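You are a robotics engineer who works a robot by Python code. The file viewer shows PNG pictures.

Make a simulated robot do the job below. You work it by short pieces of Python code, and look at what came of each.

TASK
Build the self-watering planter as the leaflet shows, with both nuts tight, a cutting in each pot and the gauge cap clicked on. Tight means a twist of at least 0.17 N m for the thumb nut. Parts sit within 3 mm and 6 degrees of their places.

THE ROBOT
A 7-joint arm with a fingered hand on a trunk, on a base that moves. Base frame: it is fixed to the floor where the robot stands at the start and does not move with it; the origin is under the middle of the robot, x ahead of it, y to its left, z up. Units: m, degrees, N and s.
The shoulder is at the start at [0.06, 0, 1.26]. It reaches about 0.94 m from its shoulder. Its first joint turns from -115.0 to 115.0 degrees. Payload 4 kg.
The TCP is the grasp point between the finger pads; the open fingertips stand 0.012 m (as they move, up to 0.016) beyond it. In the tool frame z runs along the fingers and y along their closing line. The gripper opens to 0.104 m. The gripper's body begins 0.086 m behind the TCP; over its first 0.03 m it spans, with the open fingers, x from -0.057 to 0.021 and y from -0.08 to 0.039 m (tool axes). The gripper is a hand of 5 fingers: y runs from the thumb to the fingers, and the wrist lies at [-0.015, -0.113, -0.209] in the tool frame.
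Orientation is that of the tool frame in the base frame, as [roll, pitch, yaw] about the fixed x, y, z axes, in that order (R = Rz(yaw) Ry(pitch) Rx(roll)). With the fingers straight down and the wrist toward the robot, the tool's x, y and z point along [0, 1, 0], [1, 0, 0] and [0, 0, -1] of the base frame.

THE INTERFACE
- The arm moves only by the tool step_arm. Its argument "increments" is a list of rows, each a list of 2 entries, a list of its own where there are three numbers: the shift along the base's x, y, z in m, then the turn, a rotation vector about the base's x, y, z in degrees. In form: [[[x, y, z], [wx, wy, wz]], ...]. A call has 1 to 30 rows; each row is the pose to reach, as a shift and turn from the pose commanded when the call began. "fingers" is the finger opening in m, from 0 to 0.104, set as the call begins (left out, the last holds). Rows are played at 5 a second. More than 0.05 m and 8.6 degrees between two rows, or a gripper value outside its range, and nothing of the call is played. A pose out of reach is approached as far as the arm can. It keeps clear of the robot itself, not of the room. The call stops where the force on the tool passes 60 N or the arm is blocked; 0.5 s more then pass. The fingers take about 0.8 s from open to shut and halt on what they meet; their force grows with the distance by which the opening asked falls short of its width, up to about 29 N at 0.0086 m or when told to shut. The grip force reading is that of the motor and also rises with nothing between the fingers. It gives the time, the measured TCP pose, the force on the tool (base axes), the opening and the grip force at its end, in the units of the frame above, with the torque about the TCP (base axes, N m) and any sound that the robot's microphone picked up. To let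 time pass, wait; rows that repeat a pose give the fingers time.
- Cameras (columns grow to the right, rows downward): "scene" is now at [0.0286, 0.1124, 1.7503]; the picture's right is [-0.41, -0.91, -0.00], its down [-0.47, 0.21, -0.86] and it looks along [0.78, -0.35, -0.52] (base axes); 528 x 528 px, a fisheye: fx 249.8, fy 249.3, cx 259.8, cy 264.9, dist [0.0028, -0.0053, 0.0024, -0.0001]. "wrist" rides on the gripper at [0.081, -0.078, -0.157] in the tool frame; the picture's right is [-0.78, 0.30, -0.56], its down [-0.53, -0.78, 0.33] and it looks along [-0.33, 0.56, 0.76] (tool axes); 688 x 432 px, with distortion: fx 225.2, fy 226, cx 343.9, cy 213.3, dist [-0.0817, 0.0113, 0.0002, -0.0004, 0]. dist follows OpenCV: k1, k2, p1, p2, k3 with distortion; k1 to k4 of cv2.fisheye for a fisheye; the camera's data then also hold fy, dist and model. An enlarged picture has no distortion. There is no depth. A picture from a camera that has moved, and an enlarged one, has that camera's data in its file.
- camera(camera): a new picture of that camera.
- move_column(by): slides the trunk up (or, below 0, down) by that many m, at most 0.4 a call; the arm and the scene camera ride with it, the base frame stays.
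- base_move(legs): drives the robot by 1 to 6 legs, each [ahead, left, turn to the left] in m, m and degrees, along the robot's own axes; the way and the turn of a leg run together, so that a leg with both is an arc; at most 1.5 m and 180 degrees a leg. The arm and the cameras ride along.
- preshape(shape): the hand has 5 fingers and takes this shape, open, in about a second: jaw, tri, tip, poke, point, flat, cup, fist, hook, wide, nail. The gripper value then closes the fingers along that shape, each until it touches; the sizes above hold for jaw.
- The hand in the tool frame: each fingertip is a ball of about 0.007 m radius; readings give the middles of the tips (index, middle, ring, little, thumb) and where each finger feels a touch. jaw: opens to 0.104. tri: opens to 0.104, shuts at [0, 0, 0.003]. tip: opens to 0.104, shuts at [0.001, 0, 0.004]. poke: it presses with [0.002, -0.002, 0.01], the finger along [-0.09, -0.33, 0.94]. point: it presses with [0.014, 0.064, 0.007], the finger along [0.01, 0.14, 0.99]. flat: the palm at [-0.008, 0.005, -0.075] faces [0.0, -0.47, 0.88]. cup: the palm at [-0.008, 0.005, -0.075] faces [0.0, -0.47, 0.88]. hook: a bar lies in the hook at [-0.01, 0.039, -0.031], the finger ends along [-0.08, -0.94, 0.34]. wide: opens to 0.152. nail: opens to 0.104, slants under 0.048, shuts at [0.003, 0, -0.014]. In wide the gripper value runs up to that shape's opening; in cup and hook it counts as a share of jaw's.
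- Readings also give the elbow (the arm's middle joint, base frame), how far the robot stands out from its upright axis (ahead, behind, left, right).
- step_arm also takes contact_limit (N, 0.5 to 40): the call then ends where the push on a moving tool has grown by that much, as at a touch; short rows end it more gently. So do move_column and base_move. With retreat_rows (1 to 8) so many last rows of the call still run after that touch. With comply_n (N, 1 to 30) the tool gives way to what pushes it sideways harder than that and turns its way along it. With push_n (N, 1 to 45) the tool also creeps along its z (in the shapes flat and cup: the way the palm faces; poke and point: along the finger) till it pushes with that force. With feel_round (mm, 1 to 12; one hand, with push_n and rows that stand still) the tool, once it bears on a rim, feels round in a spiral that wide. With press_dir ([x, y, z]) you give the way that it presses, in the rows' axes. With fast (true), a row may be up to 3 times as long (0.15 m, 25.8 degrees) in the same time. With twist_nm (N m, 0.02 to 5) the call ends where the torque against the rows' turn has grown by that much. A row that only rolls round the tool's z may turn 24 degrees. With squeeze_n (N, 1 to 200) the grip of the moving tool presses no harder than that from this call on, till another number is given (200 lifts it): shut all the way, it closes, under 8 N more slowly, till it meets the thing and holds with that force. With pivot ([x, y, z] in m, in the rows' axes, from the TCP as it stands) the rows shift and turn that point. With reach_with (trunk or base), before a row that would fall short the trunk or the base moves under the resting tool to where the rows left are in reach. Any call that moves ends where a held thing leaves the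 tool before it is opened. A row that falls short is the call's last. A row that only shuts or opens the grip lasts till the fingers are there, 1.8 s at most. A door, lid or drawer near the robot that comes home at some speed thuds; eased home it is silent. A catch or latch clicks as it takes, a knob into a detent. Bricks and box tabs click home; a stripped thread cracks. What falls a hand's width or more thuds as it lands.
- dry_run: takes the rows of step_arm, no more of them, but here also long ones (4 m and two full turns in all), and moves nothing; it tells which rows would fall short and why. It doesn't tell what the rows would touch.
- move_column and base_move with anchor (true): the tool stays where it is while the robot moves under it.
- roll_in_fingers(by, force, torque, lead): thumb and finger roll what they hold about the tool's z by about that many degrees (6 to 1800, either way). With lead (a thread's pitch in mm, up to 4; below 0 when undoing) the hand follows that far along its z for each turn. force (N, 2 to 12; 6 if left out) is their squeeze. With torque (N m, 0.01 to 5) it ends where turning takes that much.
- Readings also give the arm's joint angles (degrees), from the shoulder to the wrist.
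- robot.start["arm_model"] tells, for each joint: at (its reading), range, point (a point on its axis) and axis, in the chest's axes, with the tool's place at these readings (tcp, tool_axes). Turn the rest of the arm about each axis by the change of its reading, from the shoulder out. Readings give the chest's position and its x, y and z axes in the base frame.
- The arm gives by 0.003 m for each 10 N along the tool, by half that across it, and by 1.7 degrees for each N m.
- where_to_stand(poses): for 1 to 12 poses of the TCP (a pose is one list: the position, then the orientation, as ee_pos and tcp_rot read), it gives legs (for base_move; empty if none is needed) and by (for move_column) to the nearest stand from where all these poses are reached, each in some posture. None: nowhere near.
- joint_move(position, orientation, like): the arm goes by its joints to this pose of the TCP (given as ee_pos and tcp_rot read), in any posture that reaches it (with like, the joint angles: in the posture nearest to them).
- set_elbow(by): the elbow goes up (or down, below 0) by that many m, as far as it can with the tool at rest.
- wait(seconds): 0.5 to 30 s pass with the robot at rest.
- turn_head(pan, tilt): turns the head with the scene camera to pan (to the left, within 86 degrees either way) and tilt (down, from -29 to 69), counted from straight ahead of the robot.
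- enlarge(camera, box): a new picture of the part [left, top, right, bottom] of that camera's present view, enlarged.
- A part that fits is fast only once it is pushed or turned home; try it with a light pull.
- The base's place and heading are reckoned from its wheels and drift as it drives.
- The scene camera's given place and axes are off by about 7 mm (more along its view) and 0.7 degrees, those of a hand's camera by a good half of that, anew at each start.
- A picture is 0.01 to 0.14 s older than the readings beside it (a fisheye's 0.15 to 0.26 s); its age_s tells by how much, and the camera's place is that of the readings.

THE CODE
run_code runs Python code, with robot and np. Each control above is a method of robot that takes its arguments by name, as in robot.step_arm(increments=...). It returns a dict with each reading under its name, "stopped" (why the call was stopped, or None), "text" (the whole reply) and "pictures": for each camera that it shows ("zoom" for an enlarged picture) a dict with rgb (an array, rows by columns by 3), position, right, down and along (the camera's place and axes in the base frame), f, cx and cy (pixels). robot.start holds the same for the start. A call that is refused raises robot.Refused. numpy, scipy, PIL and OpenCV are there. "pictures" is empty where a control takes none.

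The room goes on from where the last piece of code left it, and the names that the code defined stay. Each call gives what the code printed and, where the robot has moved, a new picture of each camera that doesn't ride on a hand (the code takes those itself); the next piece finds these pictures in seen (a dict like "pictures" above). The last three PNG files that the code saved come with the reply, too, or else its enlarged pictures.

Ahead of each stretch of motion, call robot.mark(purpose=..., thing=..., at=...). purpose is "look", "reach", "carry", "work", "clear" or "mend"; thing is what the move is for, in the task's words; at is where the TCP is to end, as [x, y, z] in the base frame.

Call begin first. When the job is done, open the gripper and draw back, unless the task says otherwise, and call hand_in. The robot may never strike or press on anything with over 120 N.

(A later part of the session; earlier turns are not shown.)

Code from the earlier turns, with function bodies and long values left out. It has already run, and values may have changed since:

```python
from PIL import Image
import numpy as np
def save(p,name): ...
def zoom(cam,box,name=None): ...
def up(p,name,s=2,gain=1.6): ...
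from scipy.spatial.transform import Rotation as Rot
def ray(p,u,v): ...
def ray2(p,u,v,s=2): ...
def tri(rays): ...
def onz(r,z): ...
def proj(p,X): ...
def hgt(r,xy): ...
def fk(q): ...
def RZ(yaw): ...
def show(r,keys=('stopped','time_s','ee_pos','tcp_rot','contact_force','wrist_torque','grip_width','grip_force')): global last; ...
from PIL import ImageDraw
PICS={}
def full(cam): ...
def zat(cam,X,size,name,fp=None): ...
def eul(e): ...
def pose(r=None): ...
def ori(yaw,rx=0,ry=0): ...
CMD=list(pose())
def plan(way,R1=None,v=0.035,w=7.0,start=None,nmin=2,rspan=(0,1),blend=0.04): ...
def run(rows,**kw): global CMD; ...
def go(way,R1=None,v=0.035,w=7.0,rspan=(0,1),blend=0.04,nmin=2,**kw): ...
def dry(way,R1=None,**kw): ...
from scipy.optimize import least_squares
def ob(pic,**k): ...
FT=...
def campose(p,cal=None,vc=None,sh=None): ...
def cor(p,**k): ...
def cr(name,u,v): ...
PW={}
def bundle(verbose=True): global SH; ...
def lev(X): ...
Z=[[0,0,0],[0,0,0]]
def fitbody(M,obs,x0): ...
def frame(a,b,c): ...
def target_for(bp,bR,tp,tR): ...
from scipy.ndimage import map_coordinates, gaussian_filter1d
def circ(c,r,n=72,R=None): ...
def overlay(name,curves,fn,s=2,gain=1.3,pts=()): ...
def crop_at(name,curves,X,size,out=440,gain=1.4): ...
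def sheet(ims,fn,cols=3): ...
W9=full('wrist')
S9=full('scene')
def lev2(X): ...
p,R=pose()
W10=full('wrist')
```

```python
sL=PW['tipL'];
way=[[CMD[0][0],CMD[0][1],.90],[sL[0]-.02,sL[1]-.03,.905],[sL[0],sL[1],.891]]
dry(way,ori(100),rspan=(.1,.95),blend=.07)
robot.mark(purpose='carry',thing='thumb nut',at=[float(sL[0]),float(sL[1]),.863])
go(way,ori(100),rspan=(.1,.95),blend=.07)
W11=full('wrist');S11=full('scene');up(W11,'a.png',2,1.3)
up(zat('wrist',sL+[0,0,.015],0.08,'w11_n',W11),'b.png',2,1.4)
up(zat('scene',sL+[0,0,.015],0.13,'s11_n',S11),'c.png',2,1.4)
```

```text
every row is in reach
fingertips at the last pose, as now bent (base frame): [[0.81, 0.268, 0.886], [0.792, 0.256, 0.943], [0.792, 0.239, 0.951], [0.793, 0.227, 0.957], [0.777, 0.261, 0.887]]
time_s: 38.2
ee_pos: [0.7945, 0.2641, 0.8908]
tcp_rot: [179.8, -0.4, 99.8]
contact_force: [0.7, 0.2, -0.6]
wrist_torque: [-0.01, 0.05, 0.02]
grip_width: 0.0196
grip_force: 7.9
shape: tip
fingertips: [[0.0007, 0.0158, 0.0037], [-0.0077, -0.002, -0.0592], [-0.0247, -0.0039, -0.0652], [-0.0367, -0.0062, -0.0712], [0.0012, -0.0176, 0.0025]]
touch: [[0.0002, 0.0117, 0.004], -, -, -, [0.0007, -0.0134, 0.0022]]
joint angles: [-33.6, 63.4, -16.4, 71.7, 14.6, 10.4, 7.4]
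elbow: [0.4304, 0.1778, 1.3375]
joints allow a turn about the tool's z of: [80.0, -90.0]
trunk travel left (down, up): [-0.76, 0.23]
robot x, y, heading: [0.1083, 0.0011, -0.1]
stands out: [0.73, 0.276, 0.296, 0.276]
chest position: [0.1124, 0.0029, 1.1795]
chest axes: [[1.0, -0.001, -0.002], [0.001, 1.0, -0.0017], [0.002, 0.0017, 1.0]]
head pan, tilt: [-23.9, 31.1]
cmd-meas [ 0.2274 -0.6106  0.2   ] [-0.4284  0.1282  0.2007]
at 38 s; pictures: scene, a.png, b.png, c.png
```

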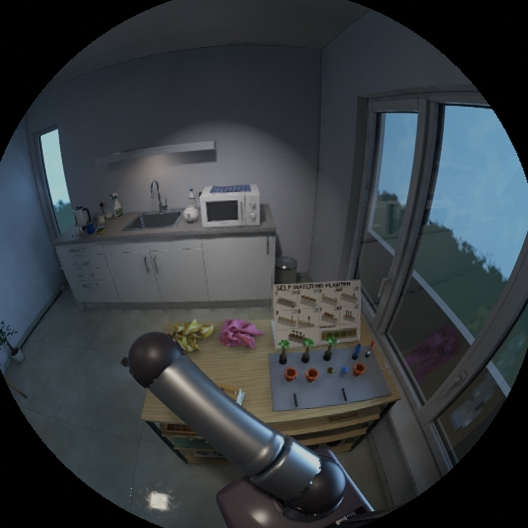

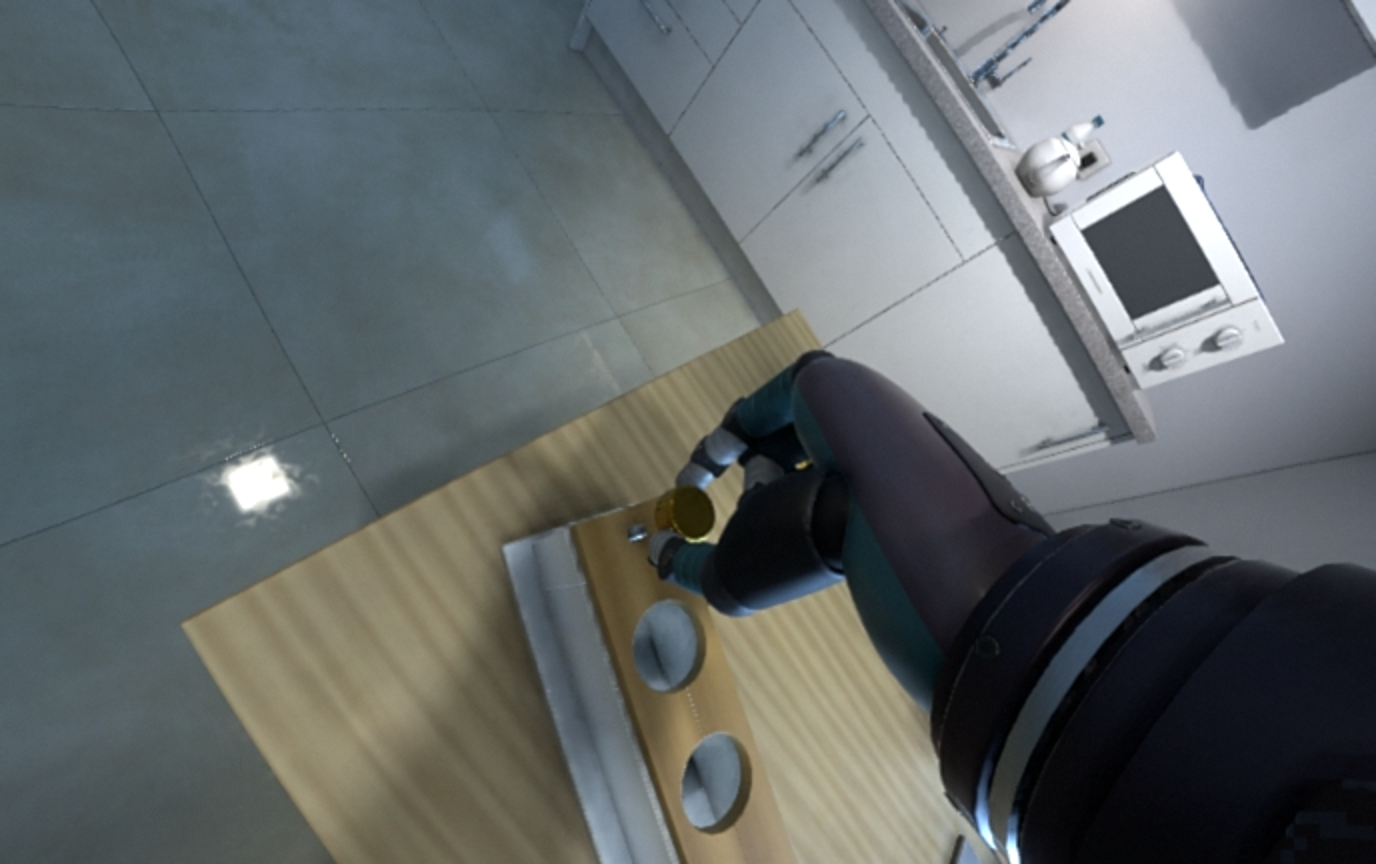

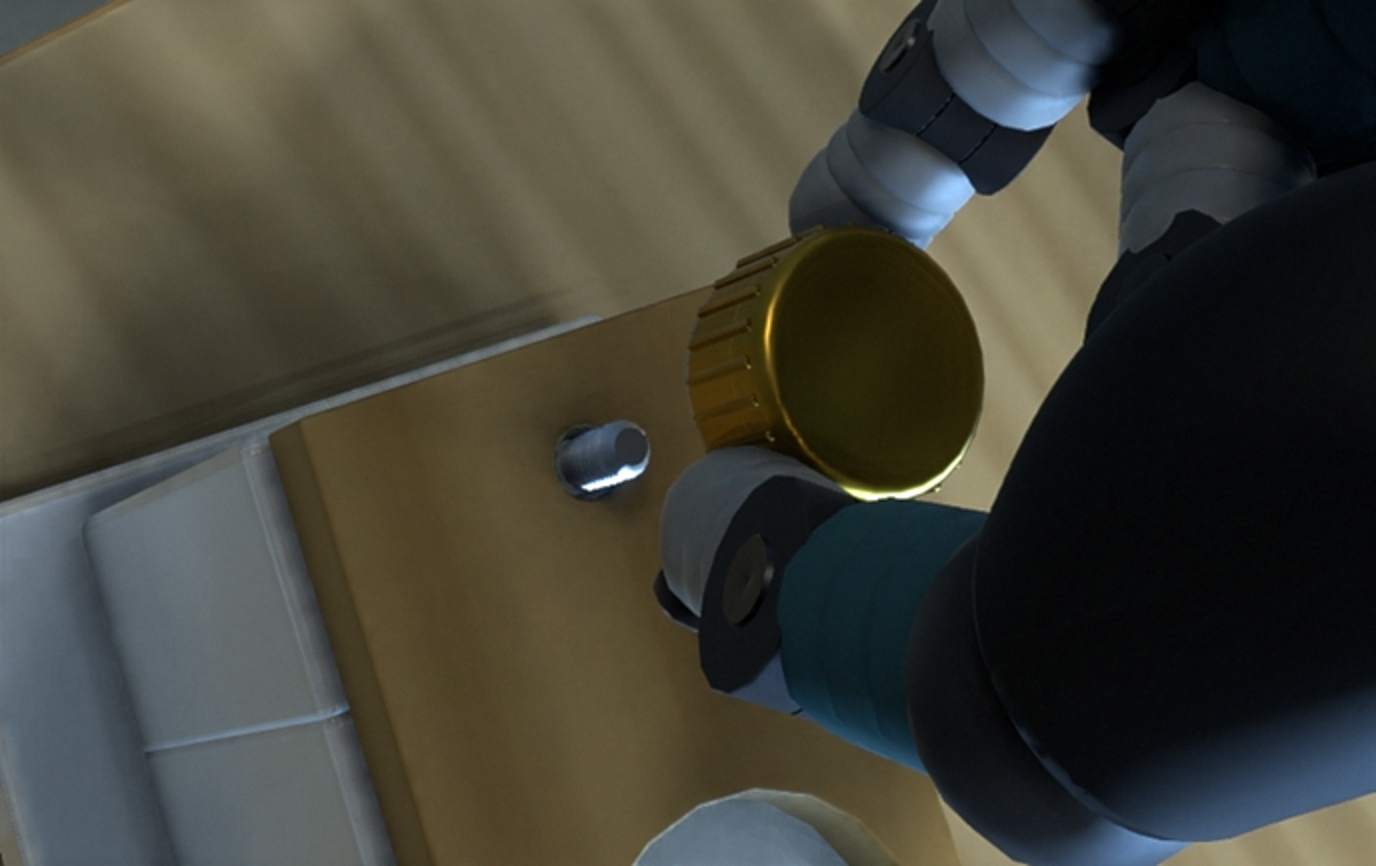

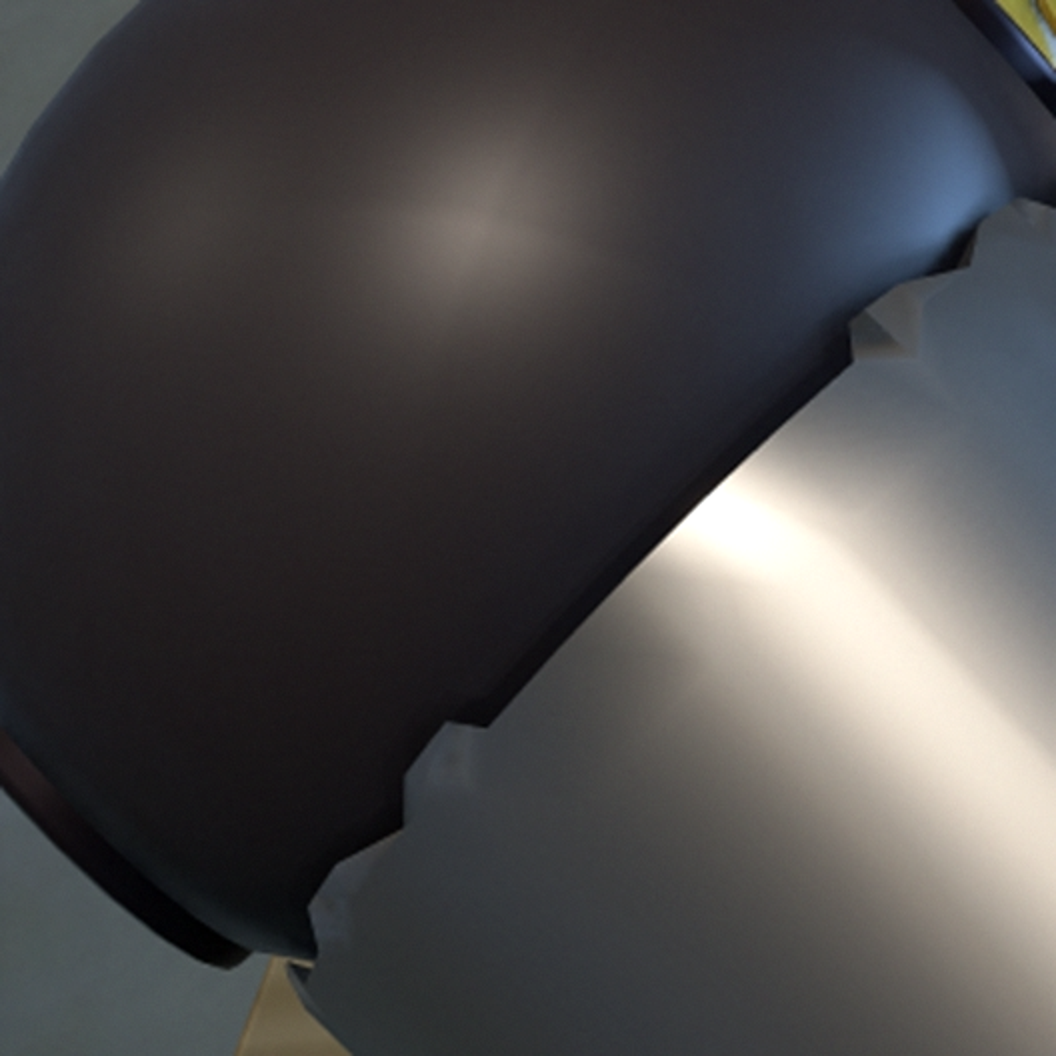

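```python
ob('w11_n',tipL=(630,445),D_nl=(299,421))
bundle(['tipL','tipR','nut1','nut2','mat_nl','D_nl','D_nr','D_gh','tr_nr'])
def inhand(name,X):
    p=PICS[name]['tcp'];return eul(p[1]).inv().apply(np.array(X)-p[0])
def fromhand(name,x):
    p=PICS[name]['tcp'];return p[0]+eul(p[1]).apply(x)
zt=PW['nut1'][2]-PICS['w10_n']['tcp'][0][2]
c10=onz(cr('w10_n',731,428),PW['nut1'][2]);print('at pick',inhand('w10_n',c10)*1000,(c10-PW['nut1'])*1000)
c11=onz(cr('w11_n',876,361),last['ee_pos'][2]+zt);print('now',inhand('w11_n',c11)*1000,c11,'stud-nut',(PW['tipL']-c11)*1000)
ims=[]
for n,c in(('w9_n',PW['nut1']),('w10_n',c10),('w11_n',c11)):
    ims.append(crop_at(n,[circ(c-[0,0,.0013],.0125,48),circ(c-[0,0,.0135],.0125,48)],c-[0,0,.007],.045,gain=2))
sheet(ims,'a.png')
```

```text
rms 0.6425132525615705 bad [('WB', 'fl_nr', array([-0.7,  2.8]))]
ft [ 0.9708  0.0776  0.5586 -0.5687 -0.4665  0.3016 -0.2422  0.3929]
wrist [ 0.0541 -0.0796 -0.0549] [ 0.3441 -1.6827 -5.7877] sd [0.0562 0.0691 0.0401] [0.5475 0.4689 1.0757]
scene [ 0.0532 -0.5303  0.1654] [ 3.4928 -2.0092 10.6226] shift [ 0.0001  0.0001 -0.0006]
D_gh [0.6431 0.0519 0.8407] [0.6 0.6 1.1]
D_nl [0.7787 0.2914 0.8406] [0.6 0.5 1.1]
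D_nr [0.5816 0.0145 0.8408] [0.5 0.6 1.1]
mat_nl [ 0.521  -0.1041  0.7663] [0.5 0.6 1.1]
nut1 [ 0.5305 -0.1466  0.7838] [0.5 0.6 1. ]
nut2 [ 0.5799 -0.4026  0.7838] [0.7 0.6 1.1]
tipL [0.7947 0.2636 0.8499] [0.6 0.6 1.1]
tipR [0.6132 0.0093 0.8499] [0.6 0.6 1.1]
tr_nr [0.58   0.0166 0.8304] [0.5 0.6 1. ]
at pick [-3.292   0.7764 -2.7299] [-0.3237 -2.3358  0.    ]
now [-1.8145  1.1549 -2.7244] [0.7959 0.2625 0.8935] stud-nut [ -1.2263   1.0688 -43.6274]
at 38 s; pictures: a.png
```

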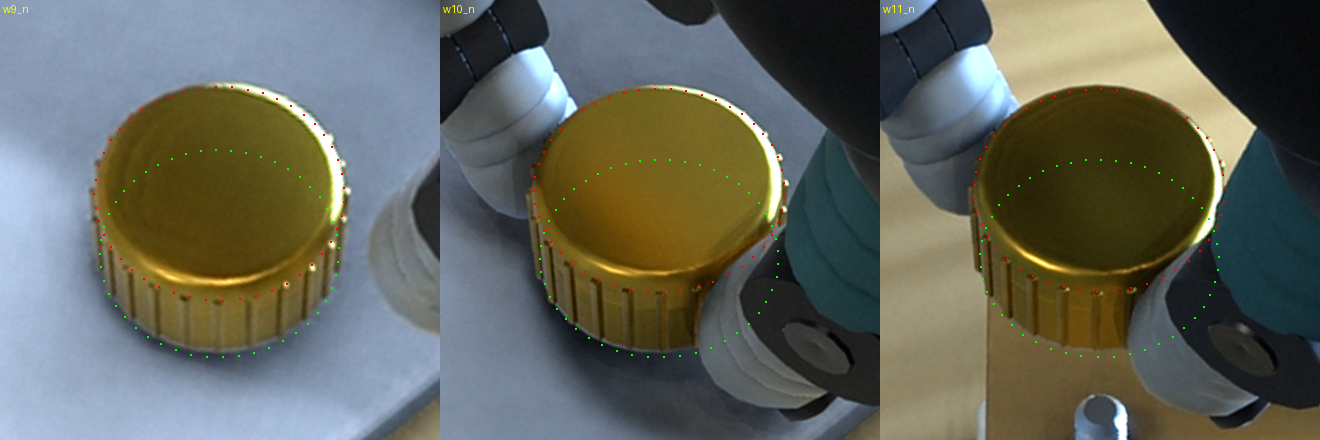

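```python
from scipy.spatial import ConvexHull
def silhouette(p,prof,c,R=None,n=120):
    """outline in picture p of a convex body of revolution; prof = [(r,z),...]"""
    P=np.vstack([circ([0,0,z],r,180) for r,z in prof]);P=c+(P if R is None else R.apply(P))
    uv=proj(p,P);h=ConvexHull(uv).vertices;U=uv[np.r_[h,h[0]]]
    return U
def edges(p,U,n=140,w=5,sig=0.8):
    L=np.r_[0,np.cumsum(np.linalg.norm(np.diff(U,axis=0),axis=1))];s=np.linspace(0,L[-1],n,endpoint=False)
    f=lambda s:np.stack([np.interp(s%L[-1],L,U[:,j]) for j in(0,1)],1)
    Q=f(s);Tn=f(s+2)-f(s-2);Tn/=np.linalg.norm(Tn,axis=1)[:,None];N=np.stack([Tn[:,1],-Tn[:,0]],1)
    t=np.arange(-w,w+.01,.25);im=np.sqrt(p['rgb'].astype(float));E=[];G=[]
    for q,nn,tt in zip(Q,N,Tn):
        pr=np.mean([[map_coordinates(im[...,k],(q+o*tt+t[:,None]*nn)[:,::-1].T,order=1,mode='nearest') for k in range(3)] for o in(-1,0,1)],0)
        g=np.linalg.norm(gaussian_filter1d(pr,sig*4,axis=1,order=1,mode='nearest'),axis=0)*4;i=g.argmax();E.append(q+t[i]*nn);G.append(g[i] if 0<i<len(t)-1 else 0)
    return np.array(E),np.array(G)
def polydist(U,E):
    A=U[:-1];B=U[1:];D=B-A;N=np.stack([D[:,1],-D[:,0]],1);N/=np.linalg.norm(N,axis=1)[:,None]+1e-12
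    return np.max(np.einsum('ijk,jk->ij',E[:,None]-A[None],N),axis=1)
def fitsil(names,model,x0,prior,its=(7,4,2.5),gmin=.12,mask=None,show_fn=None):
    """model(x)->(prof,c,R)"""
    x=np.array(x0,float);ps=[cor(PICS[n]) for n in names]
    for w in its:
        Es=[]
        for n,p in zip(names,ps):
            E,G=edges(p,silhouette(p,*model(x)),w=w);k=G>gmin
            k&=(E[:,0]>2)&(E[:,1]>2)&(E[:,0]<p['rgb'].shape[1]-3)&(E[:,1]<p['rgb'].shape[0]-3)
            if mask and n in mask: k&=mask[n](E*2)
            Es.append(E[k])
        f=lambda x:np.r_[np.concatenate([polydist(silhouette(p,*model(x)),E) for p,E in zip(ps,Es)])/.6,(x-x0)/prior]
        s=least_squares(f,x,loss='cauchy',x_scale=np.array(prior)*.2+1e-9,diff_step=None);x=s.x
    sd=np.sqrt(np.diag(np.linalg.inv(s.jac.T@s.jac)))
    if show_fn:
        ims=[]
        for n,p,E in zip(names,ps,Es):
            U=silhouette(p,*model(x));lo=U.min(0)-15;hi=U.max(0)+15;sz=(hi-lo).max();k=440/sz
            im=Image.fromarray(np.clip(p['rgb']*1.8,0,255).astype(np.uint8)).transform((440,440),Image.EXTENT,(lo[0],lo[1],lo[0]+sz,lo[1]+sz),Image.BICUBIC);d=ImageDraw.Draw(im)
            d.line([tuple(q) for q in (U+.5-lo)*k],fill=(255,0,0))
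            for q in (E+.5-lo)*k: d.rectangle([q[0]-1,q[1]-1,q[0],q[1]],fill=(0,255,0))
            d.text((3,3),n,fill=(255,255,0));ims.append(im)
        if isinstance(show_fn,list): show_fn+=ims
        else: sheet(ims,show_fn)
    return x,sd
def nutprof(r,h,fl=.0015): return [(r-fl+fl*np.sin(a),-fl+fl*np.cos(a)) for a in np.linspace(0,np.pi/2,5)]+[(r,-h)]
IM=[]
x,sd=fitsil(['w9_n','w2_a','w1_a'],lambda x:(nutprof(x[3],x[4]),x[:3],None),np.r_[PW['nut1'],.0127,.013],np.array([.002,.002,.002,.001,.002]),show_fn=IM);print(x*1000,sd*1000)
NR,NH=x[3:5];N1=x[:3]
zat('wrist',c11-[0,0,.005],0.045,'w11_m',W11)
for n,c in(('w10_n',c10),('w11_n',c11),('w11_m',c11)):
    Rt=eul(PICS[n]['tcp'][1])
    x,sd=fitsil([n],lambda x:(nutprof(NR,NH),x[:3],Rot.from_rotvec(Rt.apply([x[3],x[4],0]))),np.r_[c,0,0],np.array([.004,.004,.004,.05,.1]),show_fn=IM)
    Rn=Rot.from_rotvec(Rt.apply([x[3],x[4],0]))
    print(n,inhand(n,x[:3])*1000,'tilt',np.degrees(x[3:]),'bottom',inhand(n,x[:3]+Rn.apply([0,0,-.0165]))*1000,'sd',sd*1000)
sheet(IM,'a.png')
```

```text
[ 530.7705 -146.3296  783.5505   12.5682   11.6393] [0.0368 0.0264 0.0703 0.0372 0.1353]
w10_n [-2.7228  0.6972 -1.1711] tilt [-9.2921 -5.3838] bottom [-4.3211  3.4139 15.025 ] sd [ 0.165   0.3229  0.2462 23.2373 27.0818]
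w11_n [-1.6669  2.1092 -1.0166] tilt [-2.1861 -6.2181] bottom [-3.5682  2.6796 15.3636] sd [ 0.1663  0.1252  0.2666 19.546  14.3763]
w11_m [-1.9929  1.525  -0.978 ] tilt [-6.309  -4.4547] bottom [-3.387   3.2786 15.3692] sd [ 0.1107  0.0919  0.164  11.5233 12.4505]
Traceback (most recent call last):
  File "code33", line 54, in <module>
    sheet(IM,'a.png')
    ~~~~~^^^^^^^^^^^^
  File "code26", line 32, in sheet
    w,h=ims[0].size;rows=(len(ims)+cols-1)//cols;S=Image.new('RGB',(w*min(cols,len(ims)),h*rows))
        ~~~^^^
IndexError: list index out of range
at 38 s; pictures: 115_zoom.png
```

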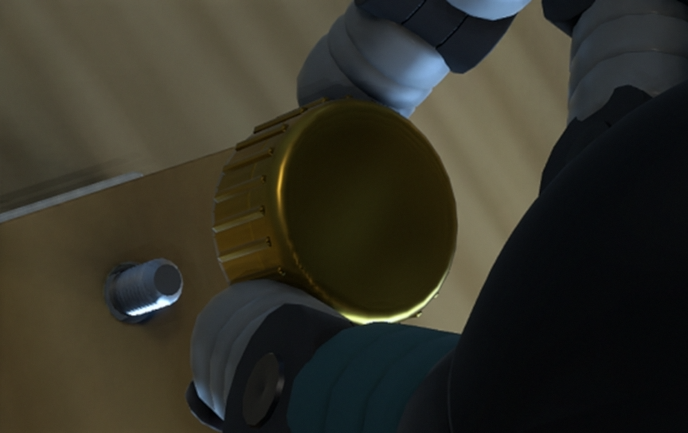

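```python
IM=[None]
x,sd=fitsil(['w9_n','w2_a','w1_a'],lambda x:(nutprof(x[3],x[4]),x[:3],None),np.r_[PW['nut1'],.0127,.013],np.array([.002,.002,.002,.001,.002]),show_fn=IM)
for n,c in(('w10_n',c10),('w11_n',c11),('w11_m',c11)):
    Rt=eul(PICS[n]['tcp'][1])
    x,sd=fitsil([n],lambda x:(nutprof(NR,NH),x[:3],Rot.from_rotvec(Rt.apply([x[3],x[4],0]))),np.r_[c,0,0],np.array([.004,.004,.004,.05,.1]),show_fn=IM)
sheet(IM[1:],'a.png')
```

```text
at 38 s; pictures: a.png
```

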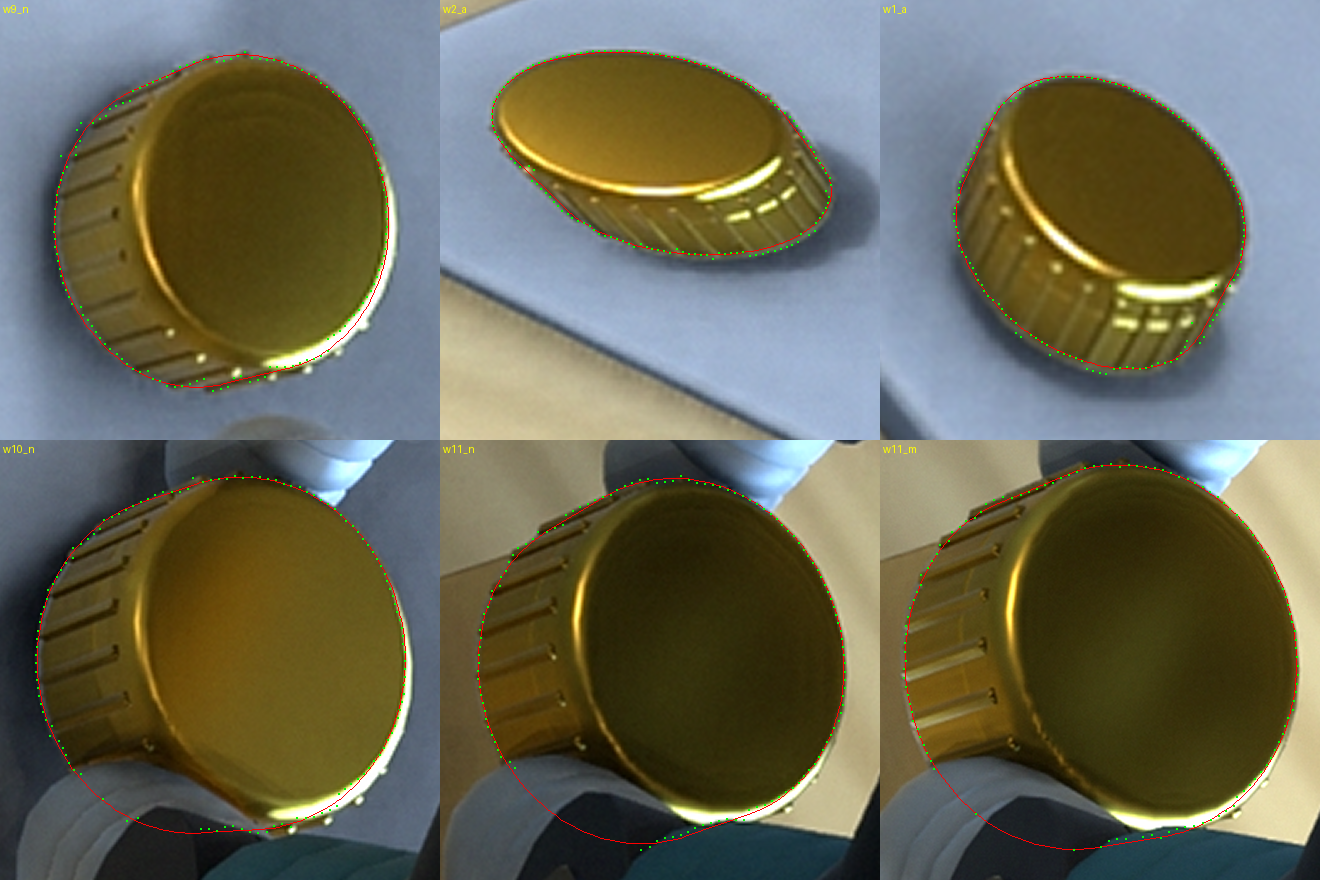

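```python
cn=fromhand('w11_n',np.array([-.0005,-.0002,.0123]));e=PW['tipL']-cn;print(e*1000)
robot.mark(purpose='carry',thing='thumb nut',at=[.7947,.2638,.860])
dz=[.004,.009,.014,.019,.022,.024,.026,.028,.030,.032,.034,.036,.038]
rows=[[[float(e[0]),float(e[1]),-d],[0,0,0]] for d in dz]
run(rows,contact_limit=2.0)
W12=full('wrist')
up(zat('wrist',PW['tipL']+[0,0,.005],0.06,'w12_n',W12),'b.png',2,1.6)
```

```text
[  0.2987  -0.1082 -28.6079]
time_s: 40.8
ee_pos: [0.7957, 0.2637, 0.8634]
tcp_rot: [179.8, -0.4, 99.8]
contact_force: [-1.4, 0.7, 1.5]
wrist_torque: [-0.03, 0.03, 0.0]
grip_width: 0.0195
grip_force: 8.3
shape: tip
fingertips: [[0.0007, 0.0158, 0.0037], [-0.0077, -0.002, -0.0592], [-0.0247, -0.0039, -0.0652], [-0.0367, -0.0062, -0.0712], [0.0002, -0.0182, 0.003]]
touch: [[0.0004, 0.013, 0.0037], -, -, -, [-0.0011, -0.0122, 0.0032]]
joint angles: [-33.0, 66.8, -15.8, 70.3, 14.7, 8.4, 7.5]
elbow: [0.4363, 0.174, 1.3153]
joints allow a turn about the tool's z of: [80.0, -90.0]
trunk travel left (down, up): [-0.76, 0.23]
robot x, y, heading: [0.1083, 0.0011, -0.1]
stands out: [0.731, 0.276, 0.295, 0.276]
chest position: [0.1123, 0.0028, 1.1795]
chest axes: [[1.0, -0.001, -0.0019], [0.001, 1.0, -0.0016], [0.0019, 0.0016, 1.0]]
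head pan, tilt: [-23.9, 31.1]
stopped in row 10: the force on the tool changed by as much as was asked; the commanded pose now lies on the row's line, as far along as the tool got
cmd-meas [0. 0. 0.] [0. 0. 0.]
at 41 s; pictures: scene, b.png
```

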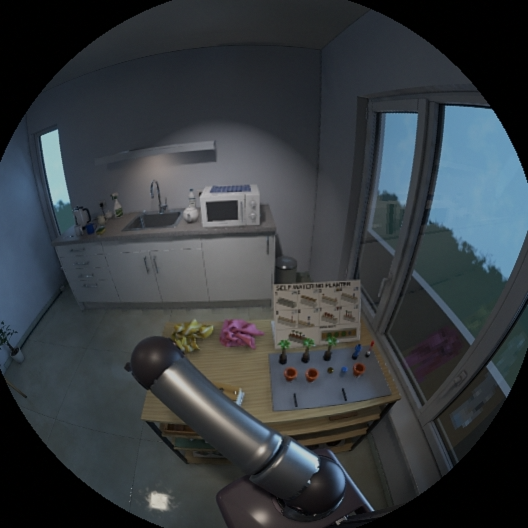

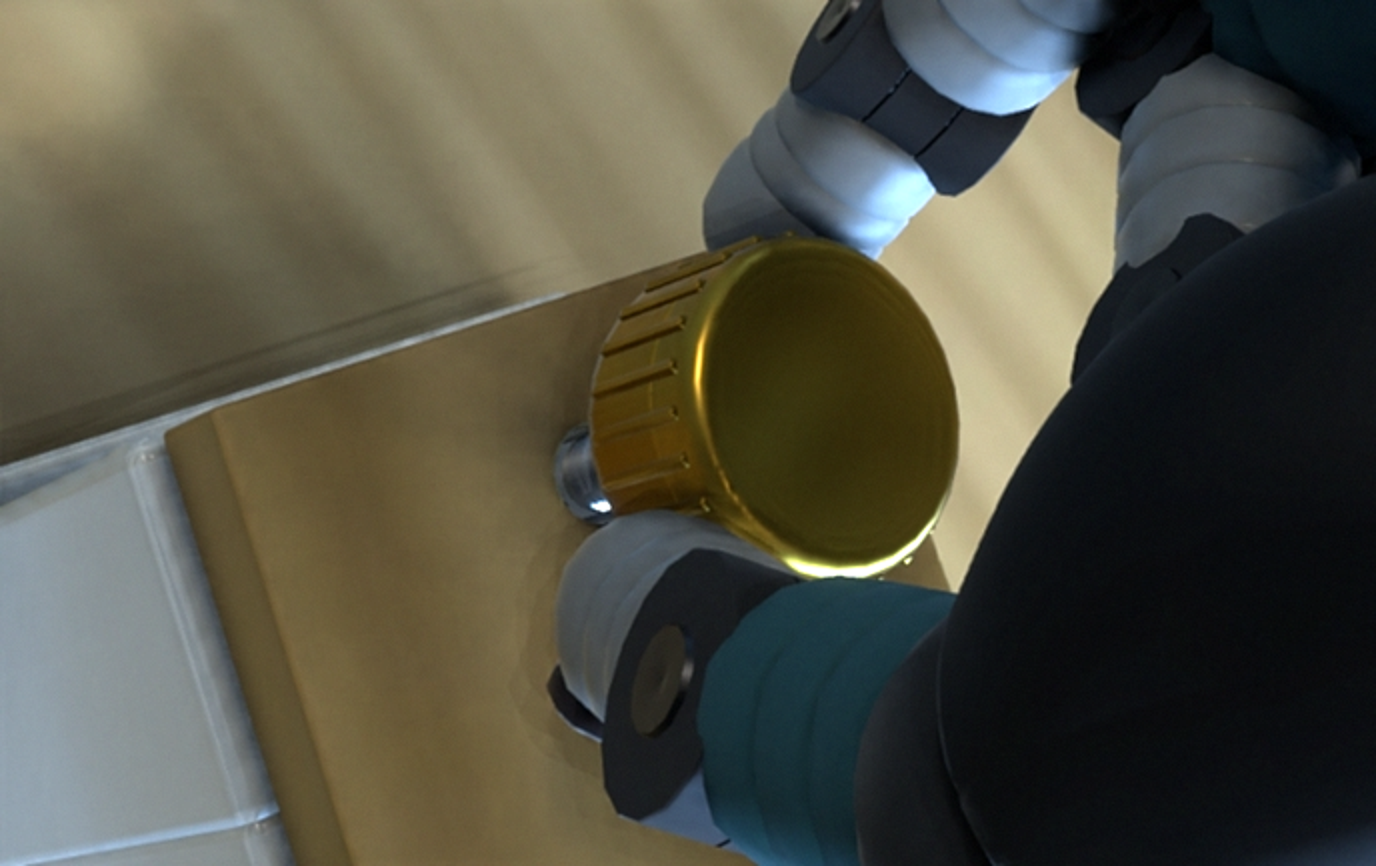

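```python
c12=fromhand('w12_n',np.array([-.0005,-.0002,-.0052]))
ax=np.array([[PW['tipL'][0],PW['tipL'][1],z] for z in np.arange(.8407,.872,.001)])
ims=[crop_at('w9_n',[],PW['nut1']-[0,0,.008],.036,out=660,gain=2),crop_at('w12_n',[ax,circ([ax[0,0],ax[0,1],c12[2]-.0013],.0125,48)],c12-[0,0,.009],.036,out=660,gain=2.2)]
Q9,Q12=ims[0].q,ims[1].q
sheet(ims,'a.png')
```

```text
at 41 s; pictures: a.png
```

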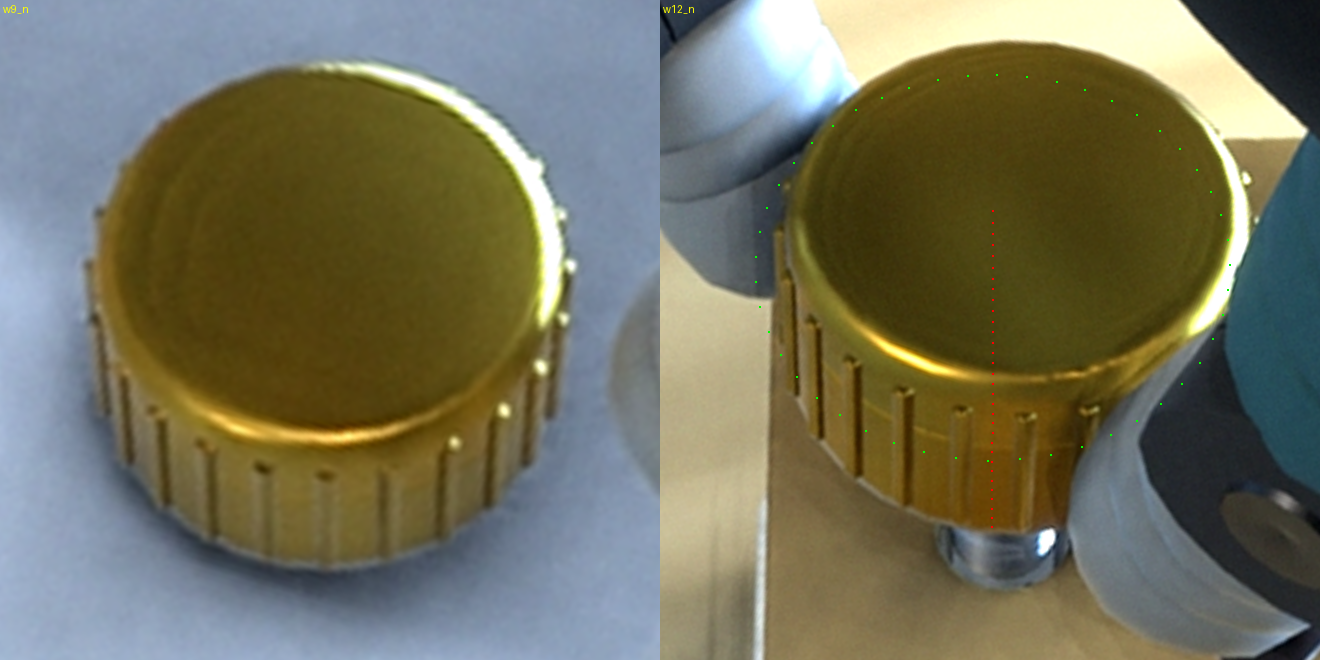

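```python
def ribfit(q,tops,bots,c0,geo=None,zfix=None):
    az=np.arctan2(-q['along'][1],-q['along'][0])
    def res(x):
        g=geo if geo is not None else x[6:9]
        R=Rot.from_rotvec([x[3],x[4],0]);out=[]
        for dd,z in((tops,g[1]),(bots,g[2])):
            for k,uv in dd.items():
                a=az+x[5]+np.radians(15*k);out+=list(proj(q,x[:3]+R.apply([g[0]*np.cos(a),g[0]*np.sin(a),-z]))[0]-uv)
        if geo is None: out+=list((x[:3]-c0)*[2e3,2e3,1e5])+[x[3]*1e3,x[4]*1e3]
        return np.array(out)
    x0=np.r_[c0,0,0,0] if geo is not None else np.r_[c0,0,0,0,.0128,.003,.012]
    s=least_squares(res,x0,x_scale=.001);sd=np.sqrt(np.diag(np.linalg.inv(s.jac.T@s.jac)))*1.2
    print('rms px',np.sqrt((s.fun**2).mean()),'sd',sd[:3]*1e3,np.degrees(sd[3:5]));return s.x
t9={0:(325,476),-1:(261,469),-2:(203,447),-3:(156,413),-4:(120,368),-5:(97,318),-6:(90,264),-7:(102,212),1:(390,469),2:(453,444),3:(503,411),4:(540,368),5:(562,319),6:(569,267),7:(561,214),8:(537,165)}
b9={0:(326,566),-1:(265,560),-2:(209,539),-3:(162,506),-4:(127,463),1:(388,559),2:(446,538),3:(494,505),4:(528,463)}
x9=ribfit(Q9,t9,b9,PW['nut1']);print(x9[:3]-PW['nut1'],x9[3:]);GEO=x9[6:9]
t12={0:(365,418),-1:(301,411),-2:(243,392),-3:(191,361),-4:(152,322),-5:(127,277),-6:(119,231),-7:(127,186),1:(430,411),6:(596,221),7:(586,179)}
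b12={0:(363,530),-1:(301,523),-2:(244,505),-3:(195,476),-4:(157,437),-5:(133,395)}
x=ribfit(Q12,t12,b12,c12,GEO);Rn=Rot.from_rotvec([x[3],x[4],0])
print('top',x[:3],'in hand',inhand('w12_n',x[:3])*1e3,'tilt',np.degrees(x[3:5]),'tool',eul(last['tcp_rot']).inv().apply([x[3],x[4],0])*57.3)
sb=onz(ray(Q12,343,540),.8407);print('stud base',sb, 'tip',PW['tipL'])
for h in(.013,.0175): print(h,(x[:3]+Rn.apply([0,0,-h])-PW['tipL'])*1e3)
print('corner',(onz(cr('w12_n',212,410),PW['D_nl'][2])-PW['D_nl'])*1e3)
```

```text
rms px 1.3980709741916222 sd [0.286  0.5277 0.012 ] [0.0661 0.0639]
[ 0.  0. -0.] [ 0.0001  0.0003 -0.0061  0.0127  0.0012  0.0115]
rms px 1.4857114172488206 sd [0.1462 0.1019 0.2605] [0.1824 0.1921]
top [0.7967 0.2604 0.8669] in hand [-3.423   0.4494 -3.561 ] tilt [2.2415 2.1002] tool [1.6881 2.5664 0.0207]
stud base [0.7936 0.2636 0.8407] tip [0.7947 0.2636 0.8499]
0.013 [ 1.5267 -2.6718  4.0689]
0.0175 [ 1.3618 -2.4958 -0.4246]
corner [-0.2392 -0.1375  0.    ]
at 41 s; pictures: none, as the robot has not moved
```

```python
nb=x[:3]+Rn.apply([0,0,-.0175])
tp,tR=target_for(nb,Rn,np.array([PW['tipL'][0]-.0003,PW['tipL'][1],nb[2]]),Rot.identity())
d=tp-CMD[0];rv=(tR*CMD[1].inv()).as_rotvec(degrees=True);print(d*1000,rv)
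robot.mark(purpose='carry',thing='thumb nut',at=[float(tp[0]),float(tp[1]),.860])
rows=[[list(map(float,d*f+[0,0,h])),list(map(float,rv*f))] for f,h in((.3,.0012),(.7,.0015),(1,.001))]
run(rows)
rows=[[[0,0,-.001*k],[0,0,0]] for k in range(1,10)]
run(rows,contact_limit=2.5)
W13=full('wrist');zat('wrist',PW['tipL']+[0,0,.005],0.06,'w13_n',W13)
c13=np.r_[PW['tipL'][:2],last['ee_pos'][2]+.0035]
im=crop_at('w13_n',[ax,circ(c13-[0,0,.0012],.0127,48)],c13-[0,0,.009],.036,out=660,gain=2.2);Q13=im.q;im.save('a.png')
```

```text
[-2.1703  3.0385 -0.137 ] [-2.2415 -2.1002 -0.    ]
time_s: 41.7
ee_pos: [0.7937, 0.2671, 0.865]
tcp_rot: [178.3, 2.2, 99.9]
contact_force: [-0.2, -0.2, -1.1]
wrist_torque: [0.01, -0.01, 0.02]
grip_width: 0.0195
grip_force: 7.9
shape: tip
fingertips: [[0.0007, 0.0158, 0.0037], [-0.0077, -0.002, -0.0592], [-0.0247, -0.0039, -0.0652], [-0.0367, -0.0062, -0.0712], [0.0002, -0.0182, 0.003]]
touch: [[-0.0001, 0.0118, 0.0043], -, -, -, [-0.0007, -0.0115, 0.004]]
joint angles: [-37.3, 67.2, -20.6, 71.5, 15.2, 7.3, 10.0]
elbow: [0.4277, 0.1935, 1.3148]
joints allow a turn about the tool's z of: [80.0, -100.0]
trunk travel left (down, up): [-0.76, 0.23]
robot x, y, heading: [0.1083, 0.0011, -0.1]
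stands out: [0.725, 0.276, 0.301, 0.276]
chest position: [0.1123, 0.0031, 1.1795]
chest axes: [[1.0, -0.0011, -0.0019], [0.0011, 1.0, -0.0019], [0.0019, 0.0019, 1.0]]
head pan, tilt: [-23.9, 31.1]
cmd-meas [-0.1703 -0.3615 -0.737 ] [ 0.0657 -0.1799 -0.1188]
time_s: 43.6
ee_pos: [0.7929, 0.2679, 0.8591]
tcp_rot: [178.3, 2.2, 99.9]
contact_force: [1.3, -0.4, -1.6]
wrist_torque: [0.02, 0.0, -0.01]
grip_width: 0.0201
grip_force: 8.6
shape: tip
fingertips: [[0.0007, 0.0158, 0.0037], [-0.0077, -0.002, -0.0592], [-0.0247, -0.0039, -0.0652], [-0.0367, -0.0062, -0.0712], [0.0011, -0.0174, 0.0035]]
touch: [[-0.0003, 0.0119, 0.0029], -, -, -, [-0.0005, -0.0127, 0.0016]]
joint angles: [-37.4, 67.9, -20.6, 71.3, 15.2, 6.8, 10.2]
elbow: [0.4264, 0.1955, 1.3125]
joints allow a turn about the tool's z of: [80.0, -100.0]
trunk travel left (down, up): [-0.76, 0.23]
robot x, y, heading: [0.1083, 0.0011, -0.1]
stands out: [0.725, 0.276, 0.301, 0.276]
chest position: [0.1126, 0.003, 1.1795]
chest axes: [[1.0, -0.0011, -0.0022], [0.0011, 1.0, -0.0018], [0.0022, 0.0018, 1.0]]
head pan, tilt: [-23.9, 31.1]
stopped in row 7: the force on the tool changed by as much as was asked; the commanded pose now lies on the row's line, as far along as the tool got
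cmd-meas [0. 0. 0.] [0. 0. 0.]
at 44 s; pictures: scene, a.png
```

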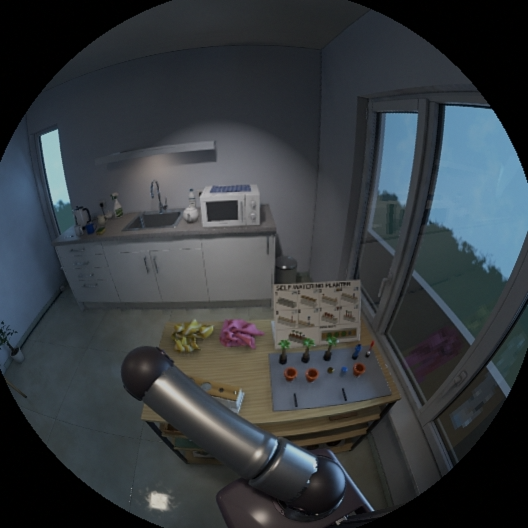

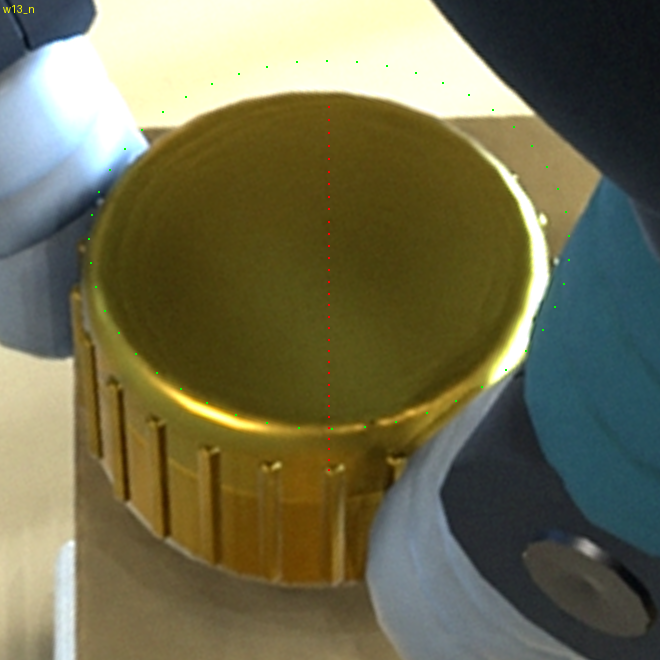

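```python
t13={0:(335,469),-1:(270,466),-2:(209,452),-3:(155,424),-4:(112,386),-5:(85,342),-6:(75,295),-7:(82,247),1:(397,459),6:(556,262),7:(542,220)}
b13={0:(336,582),-1:(273,579),-2:(213,563),-3:(161,536),-4:(121,500),-5:(94,457)}
x=ribfit(Q13,t13,b13,c13,GEO);Rn=Rot.from_rotvec([x[3],x[4],0])
print('top',x[:3],'in hand',inhand('w13_n',x[:3])*1e3,'tilt',np.degrees(x[3:5]))
for h in(0,.0175): print(h,(x[:3]+Rn.apply([0,0,-h])-PW['tipL'])*1e3)
up(PICS['w13_n'],'a.png',2,1.7)
S13=full('scene');up(zat('scene',PW['tipL']+[0,0,.005],0.12,'s13_n',S13),'b.png',2,1.6)
```

```text
rms px 1.7861815471068025 sd [0.1542 0.1113 0.2492] [0.1809 0.1915]
top [0.7943 0.2648 0.8606] in hand [-3.3613  0.9267 -1.3001] tilt [-0.2203 -0.2474]
0 [-0.3712  1.237  10.6668]
0.0175 [-0.2956  1.1697 -6.8329]
at 44 s; pictures: a.png, b.png
```

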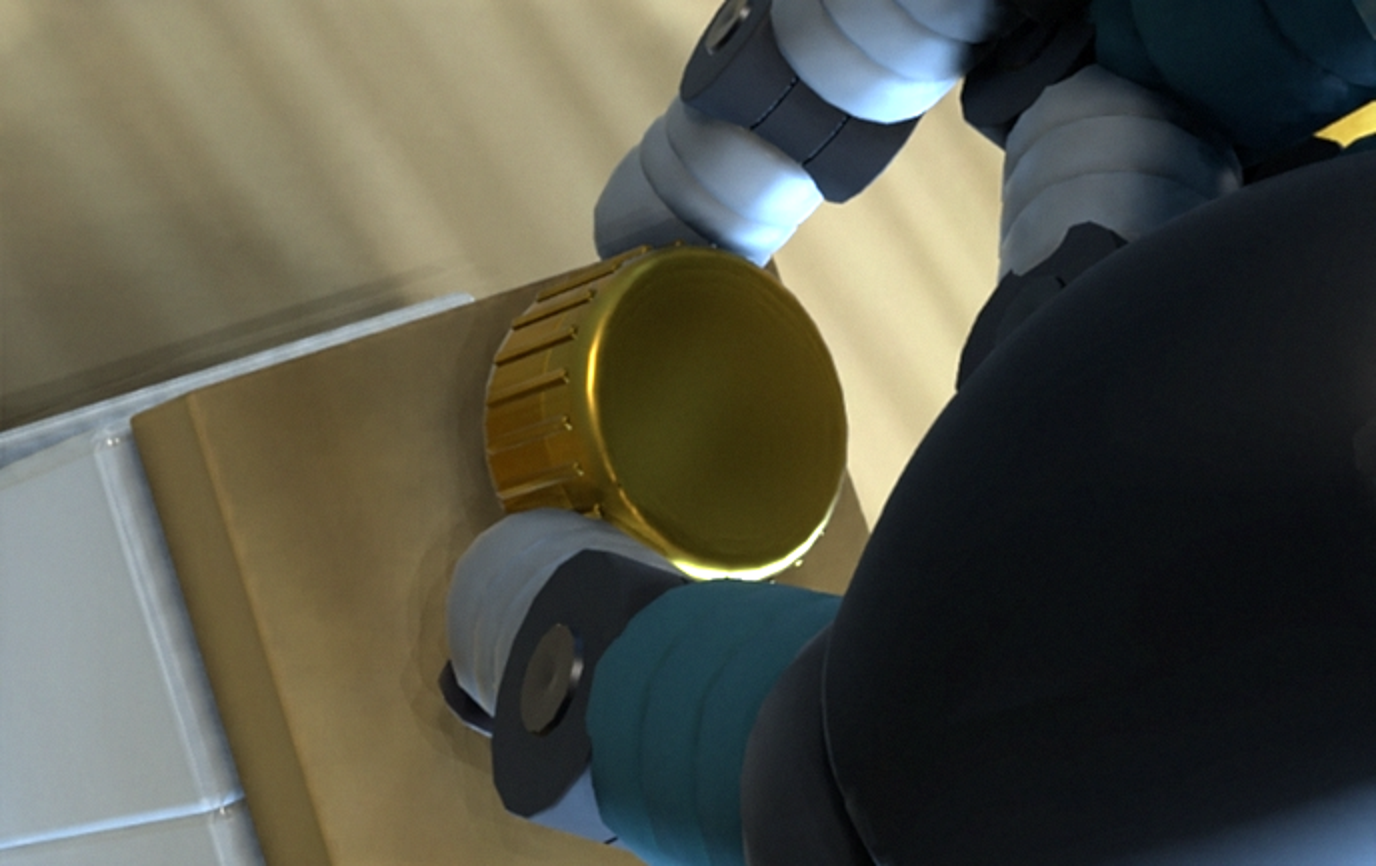

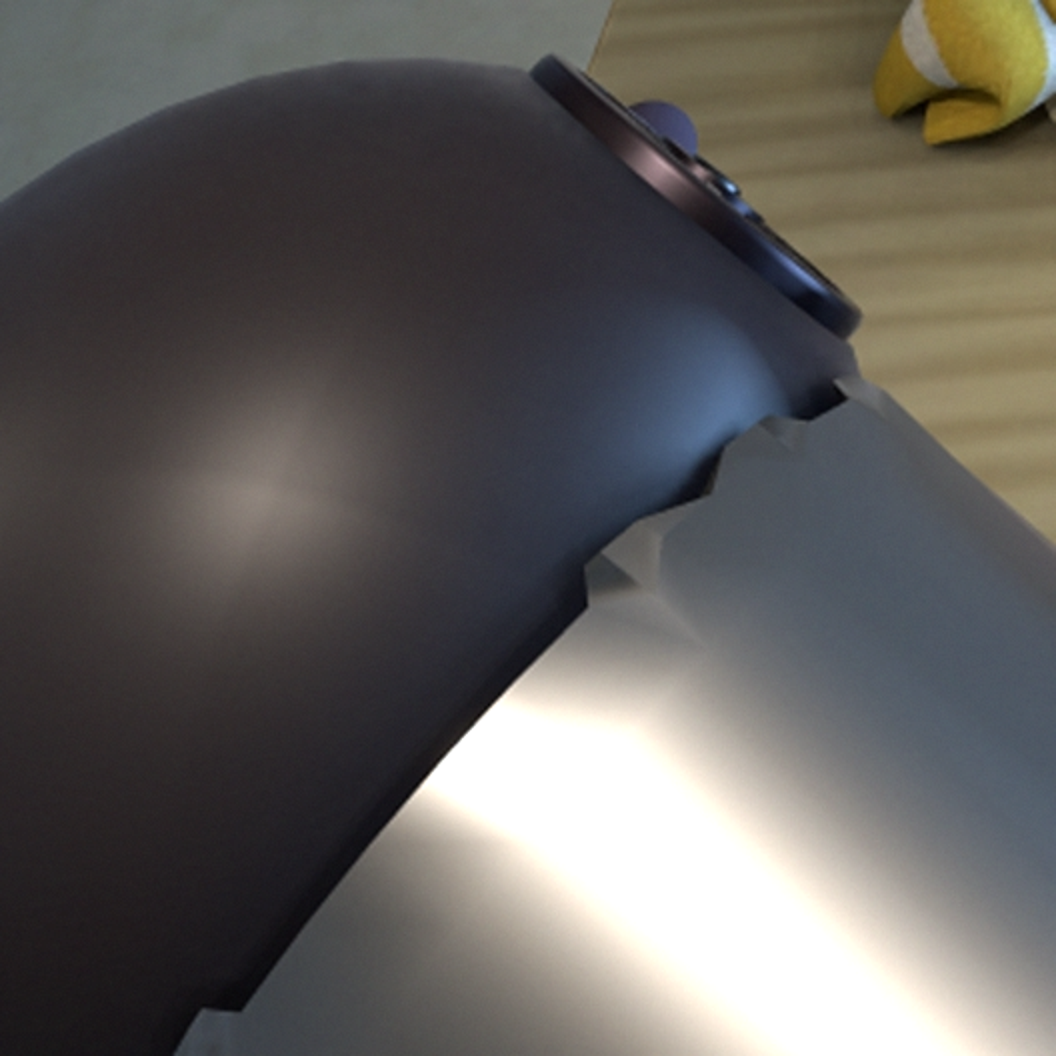

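```python
def ball(name,xt,r):
    p=cor(PICS[name]);c=fromhand(name,np.array(xt));d=c-p['position'];d/=np.linalg.norm(d);a=np.cross(d,[0,0,1.]);a/=np.linalg.norm(a);b=np.cross(d,a)
    t=np.linspace(0,2*np.pi,48,endpoint=False);return c+r*(np.cos(t)[:,None]*a+np.sin(t)[:,None]*b)
ft=last['fingertips']
i1=crop_at('w13_n',[ball('w13_n',ft[0],.007),ball('w13_n',ft[4],.008),fromhand('w13_n',np.array([[0,y,-.0013] for y in np.arange(-.02,.02,.001)]))],last['ee_pos'],.055,out=660,gain=2)
i2=crop_at('w9_n',[ball('w9_n',[0.0002,0.0287,0.0046],.007),ball('w9_n',[0.0,-0.0298,0.0035],.008)],PICS['w9_n']['tcp'][0],.08,out=660,gain=2)
sheet([i1,i2],'a.png')
```

```text
at 44 s; pictures: a.png
```

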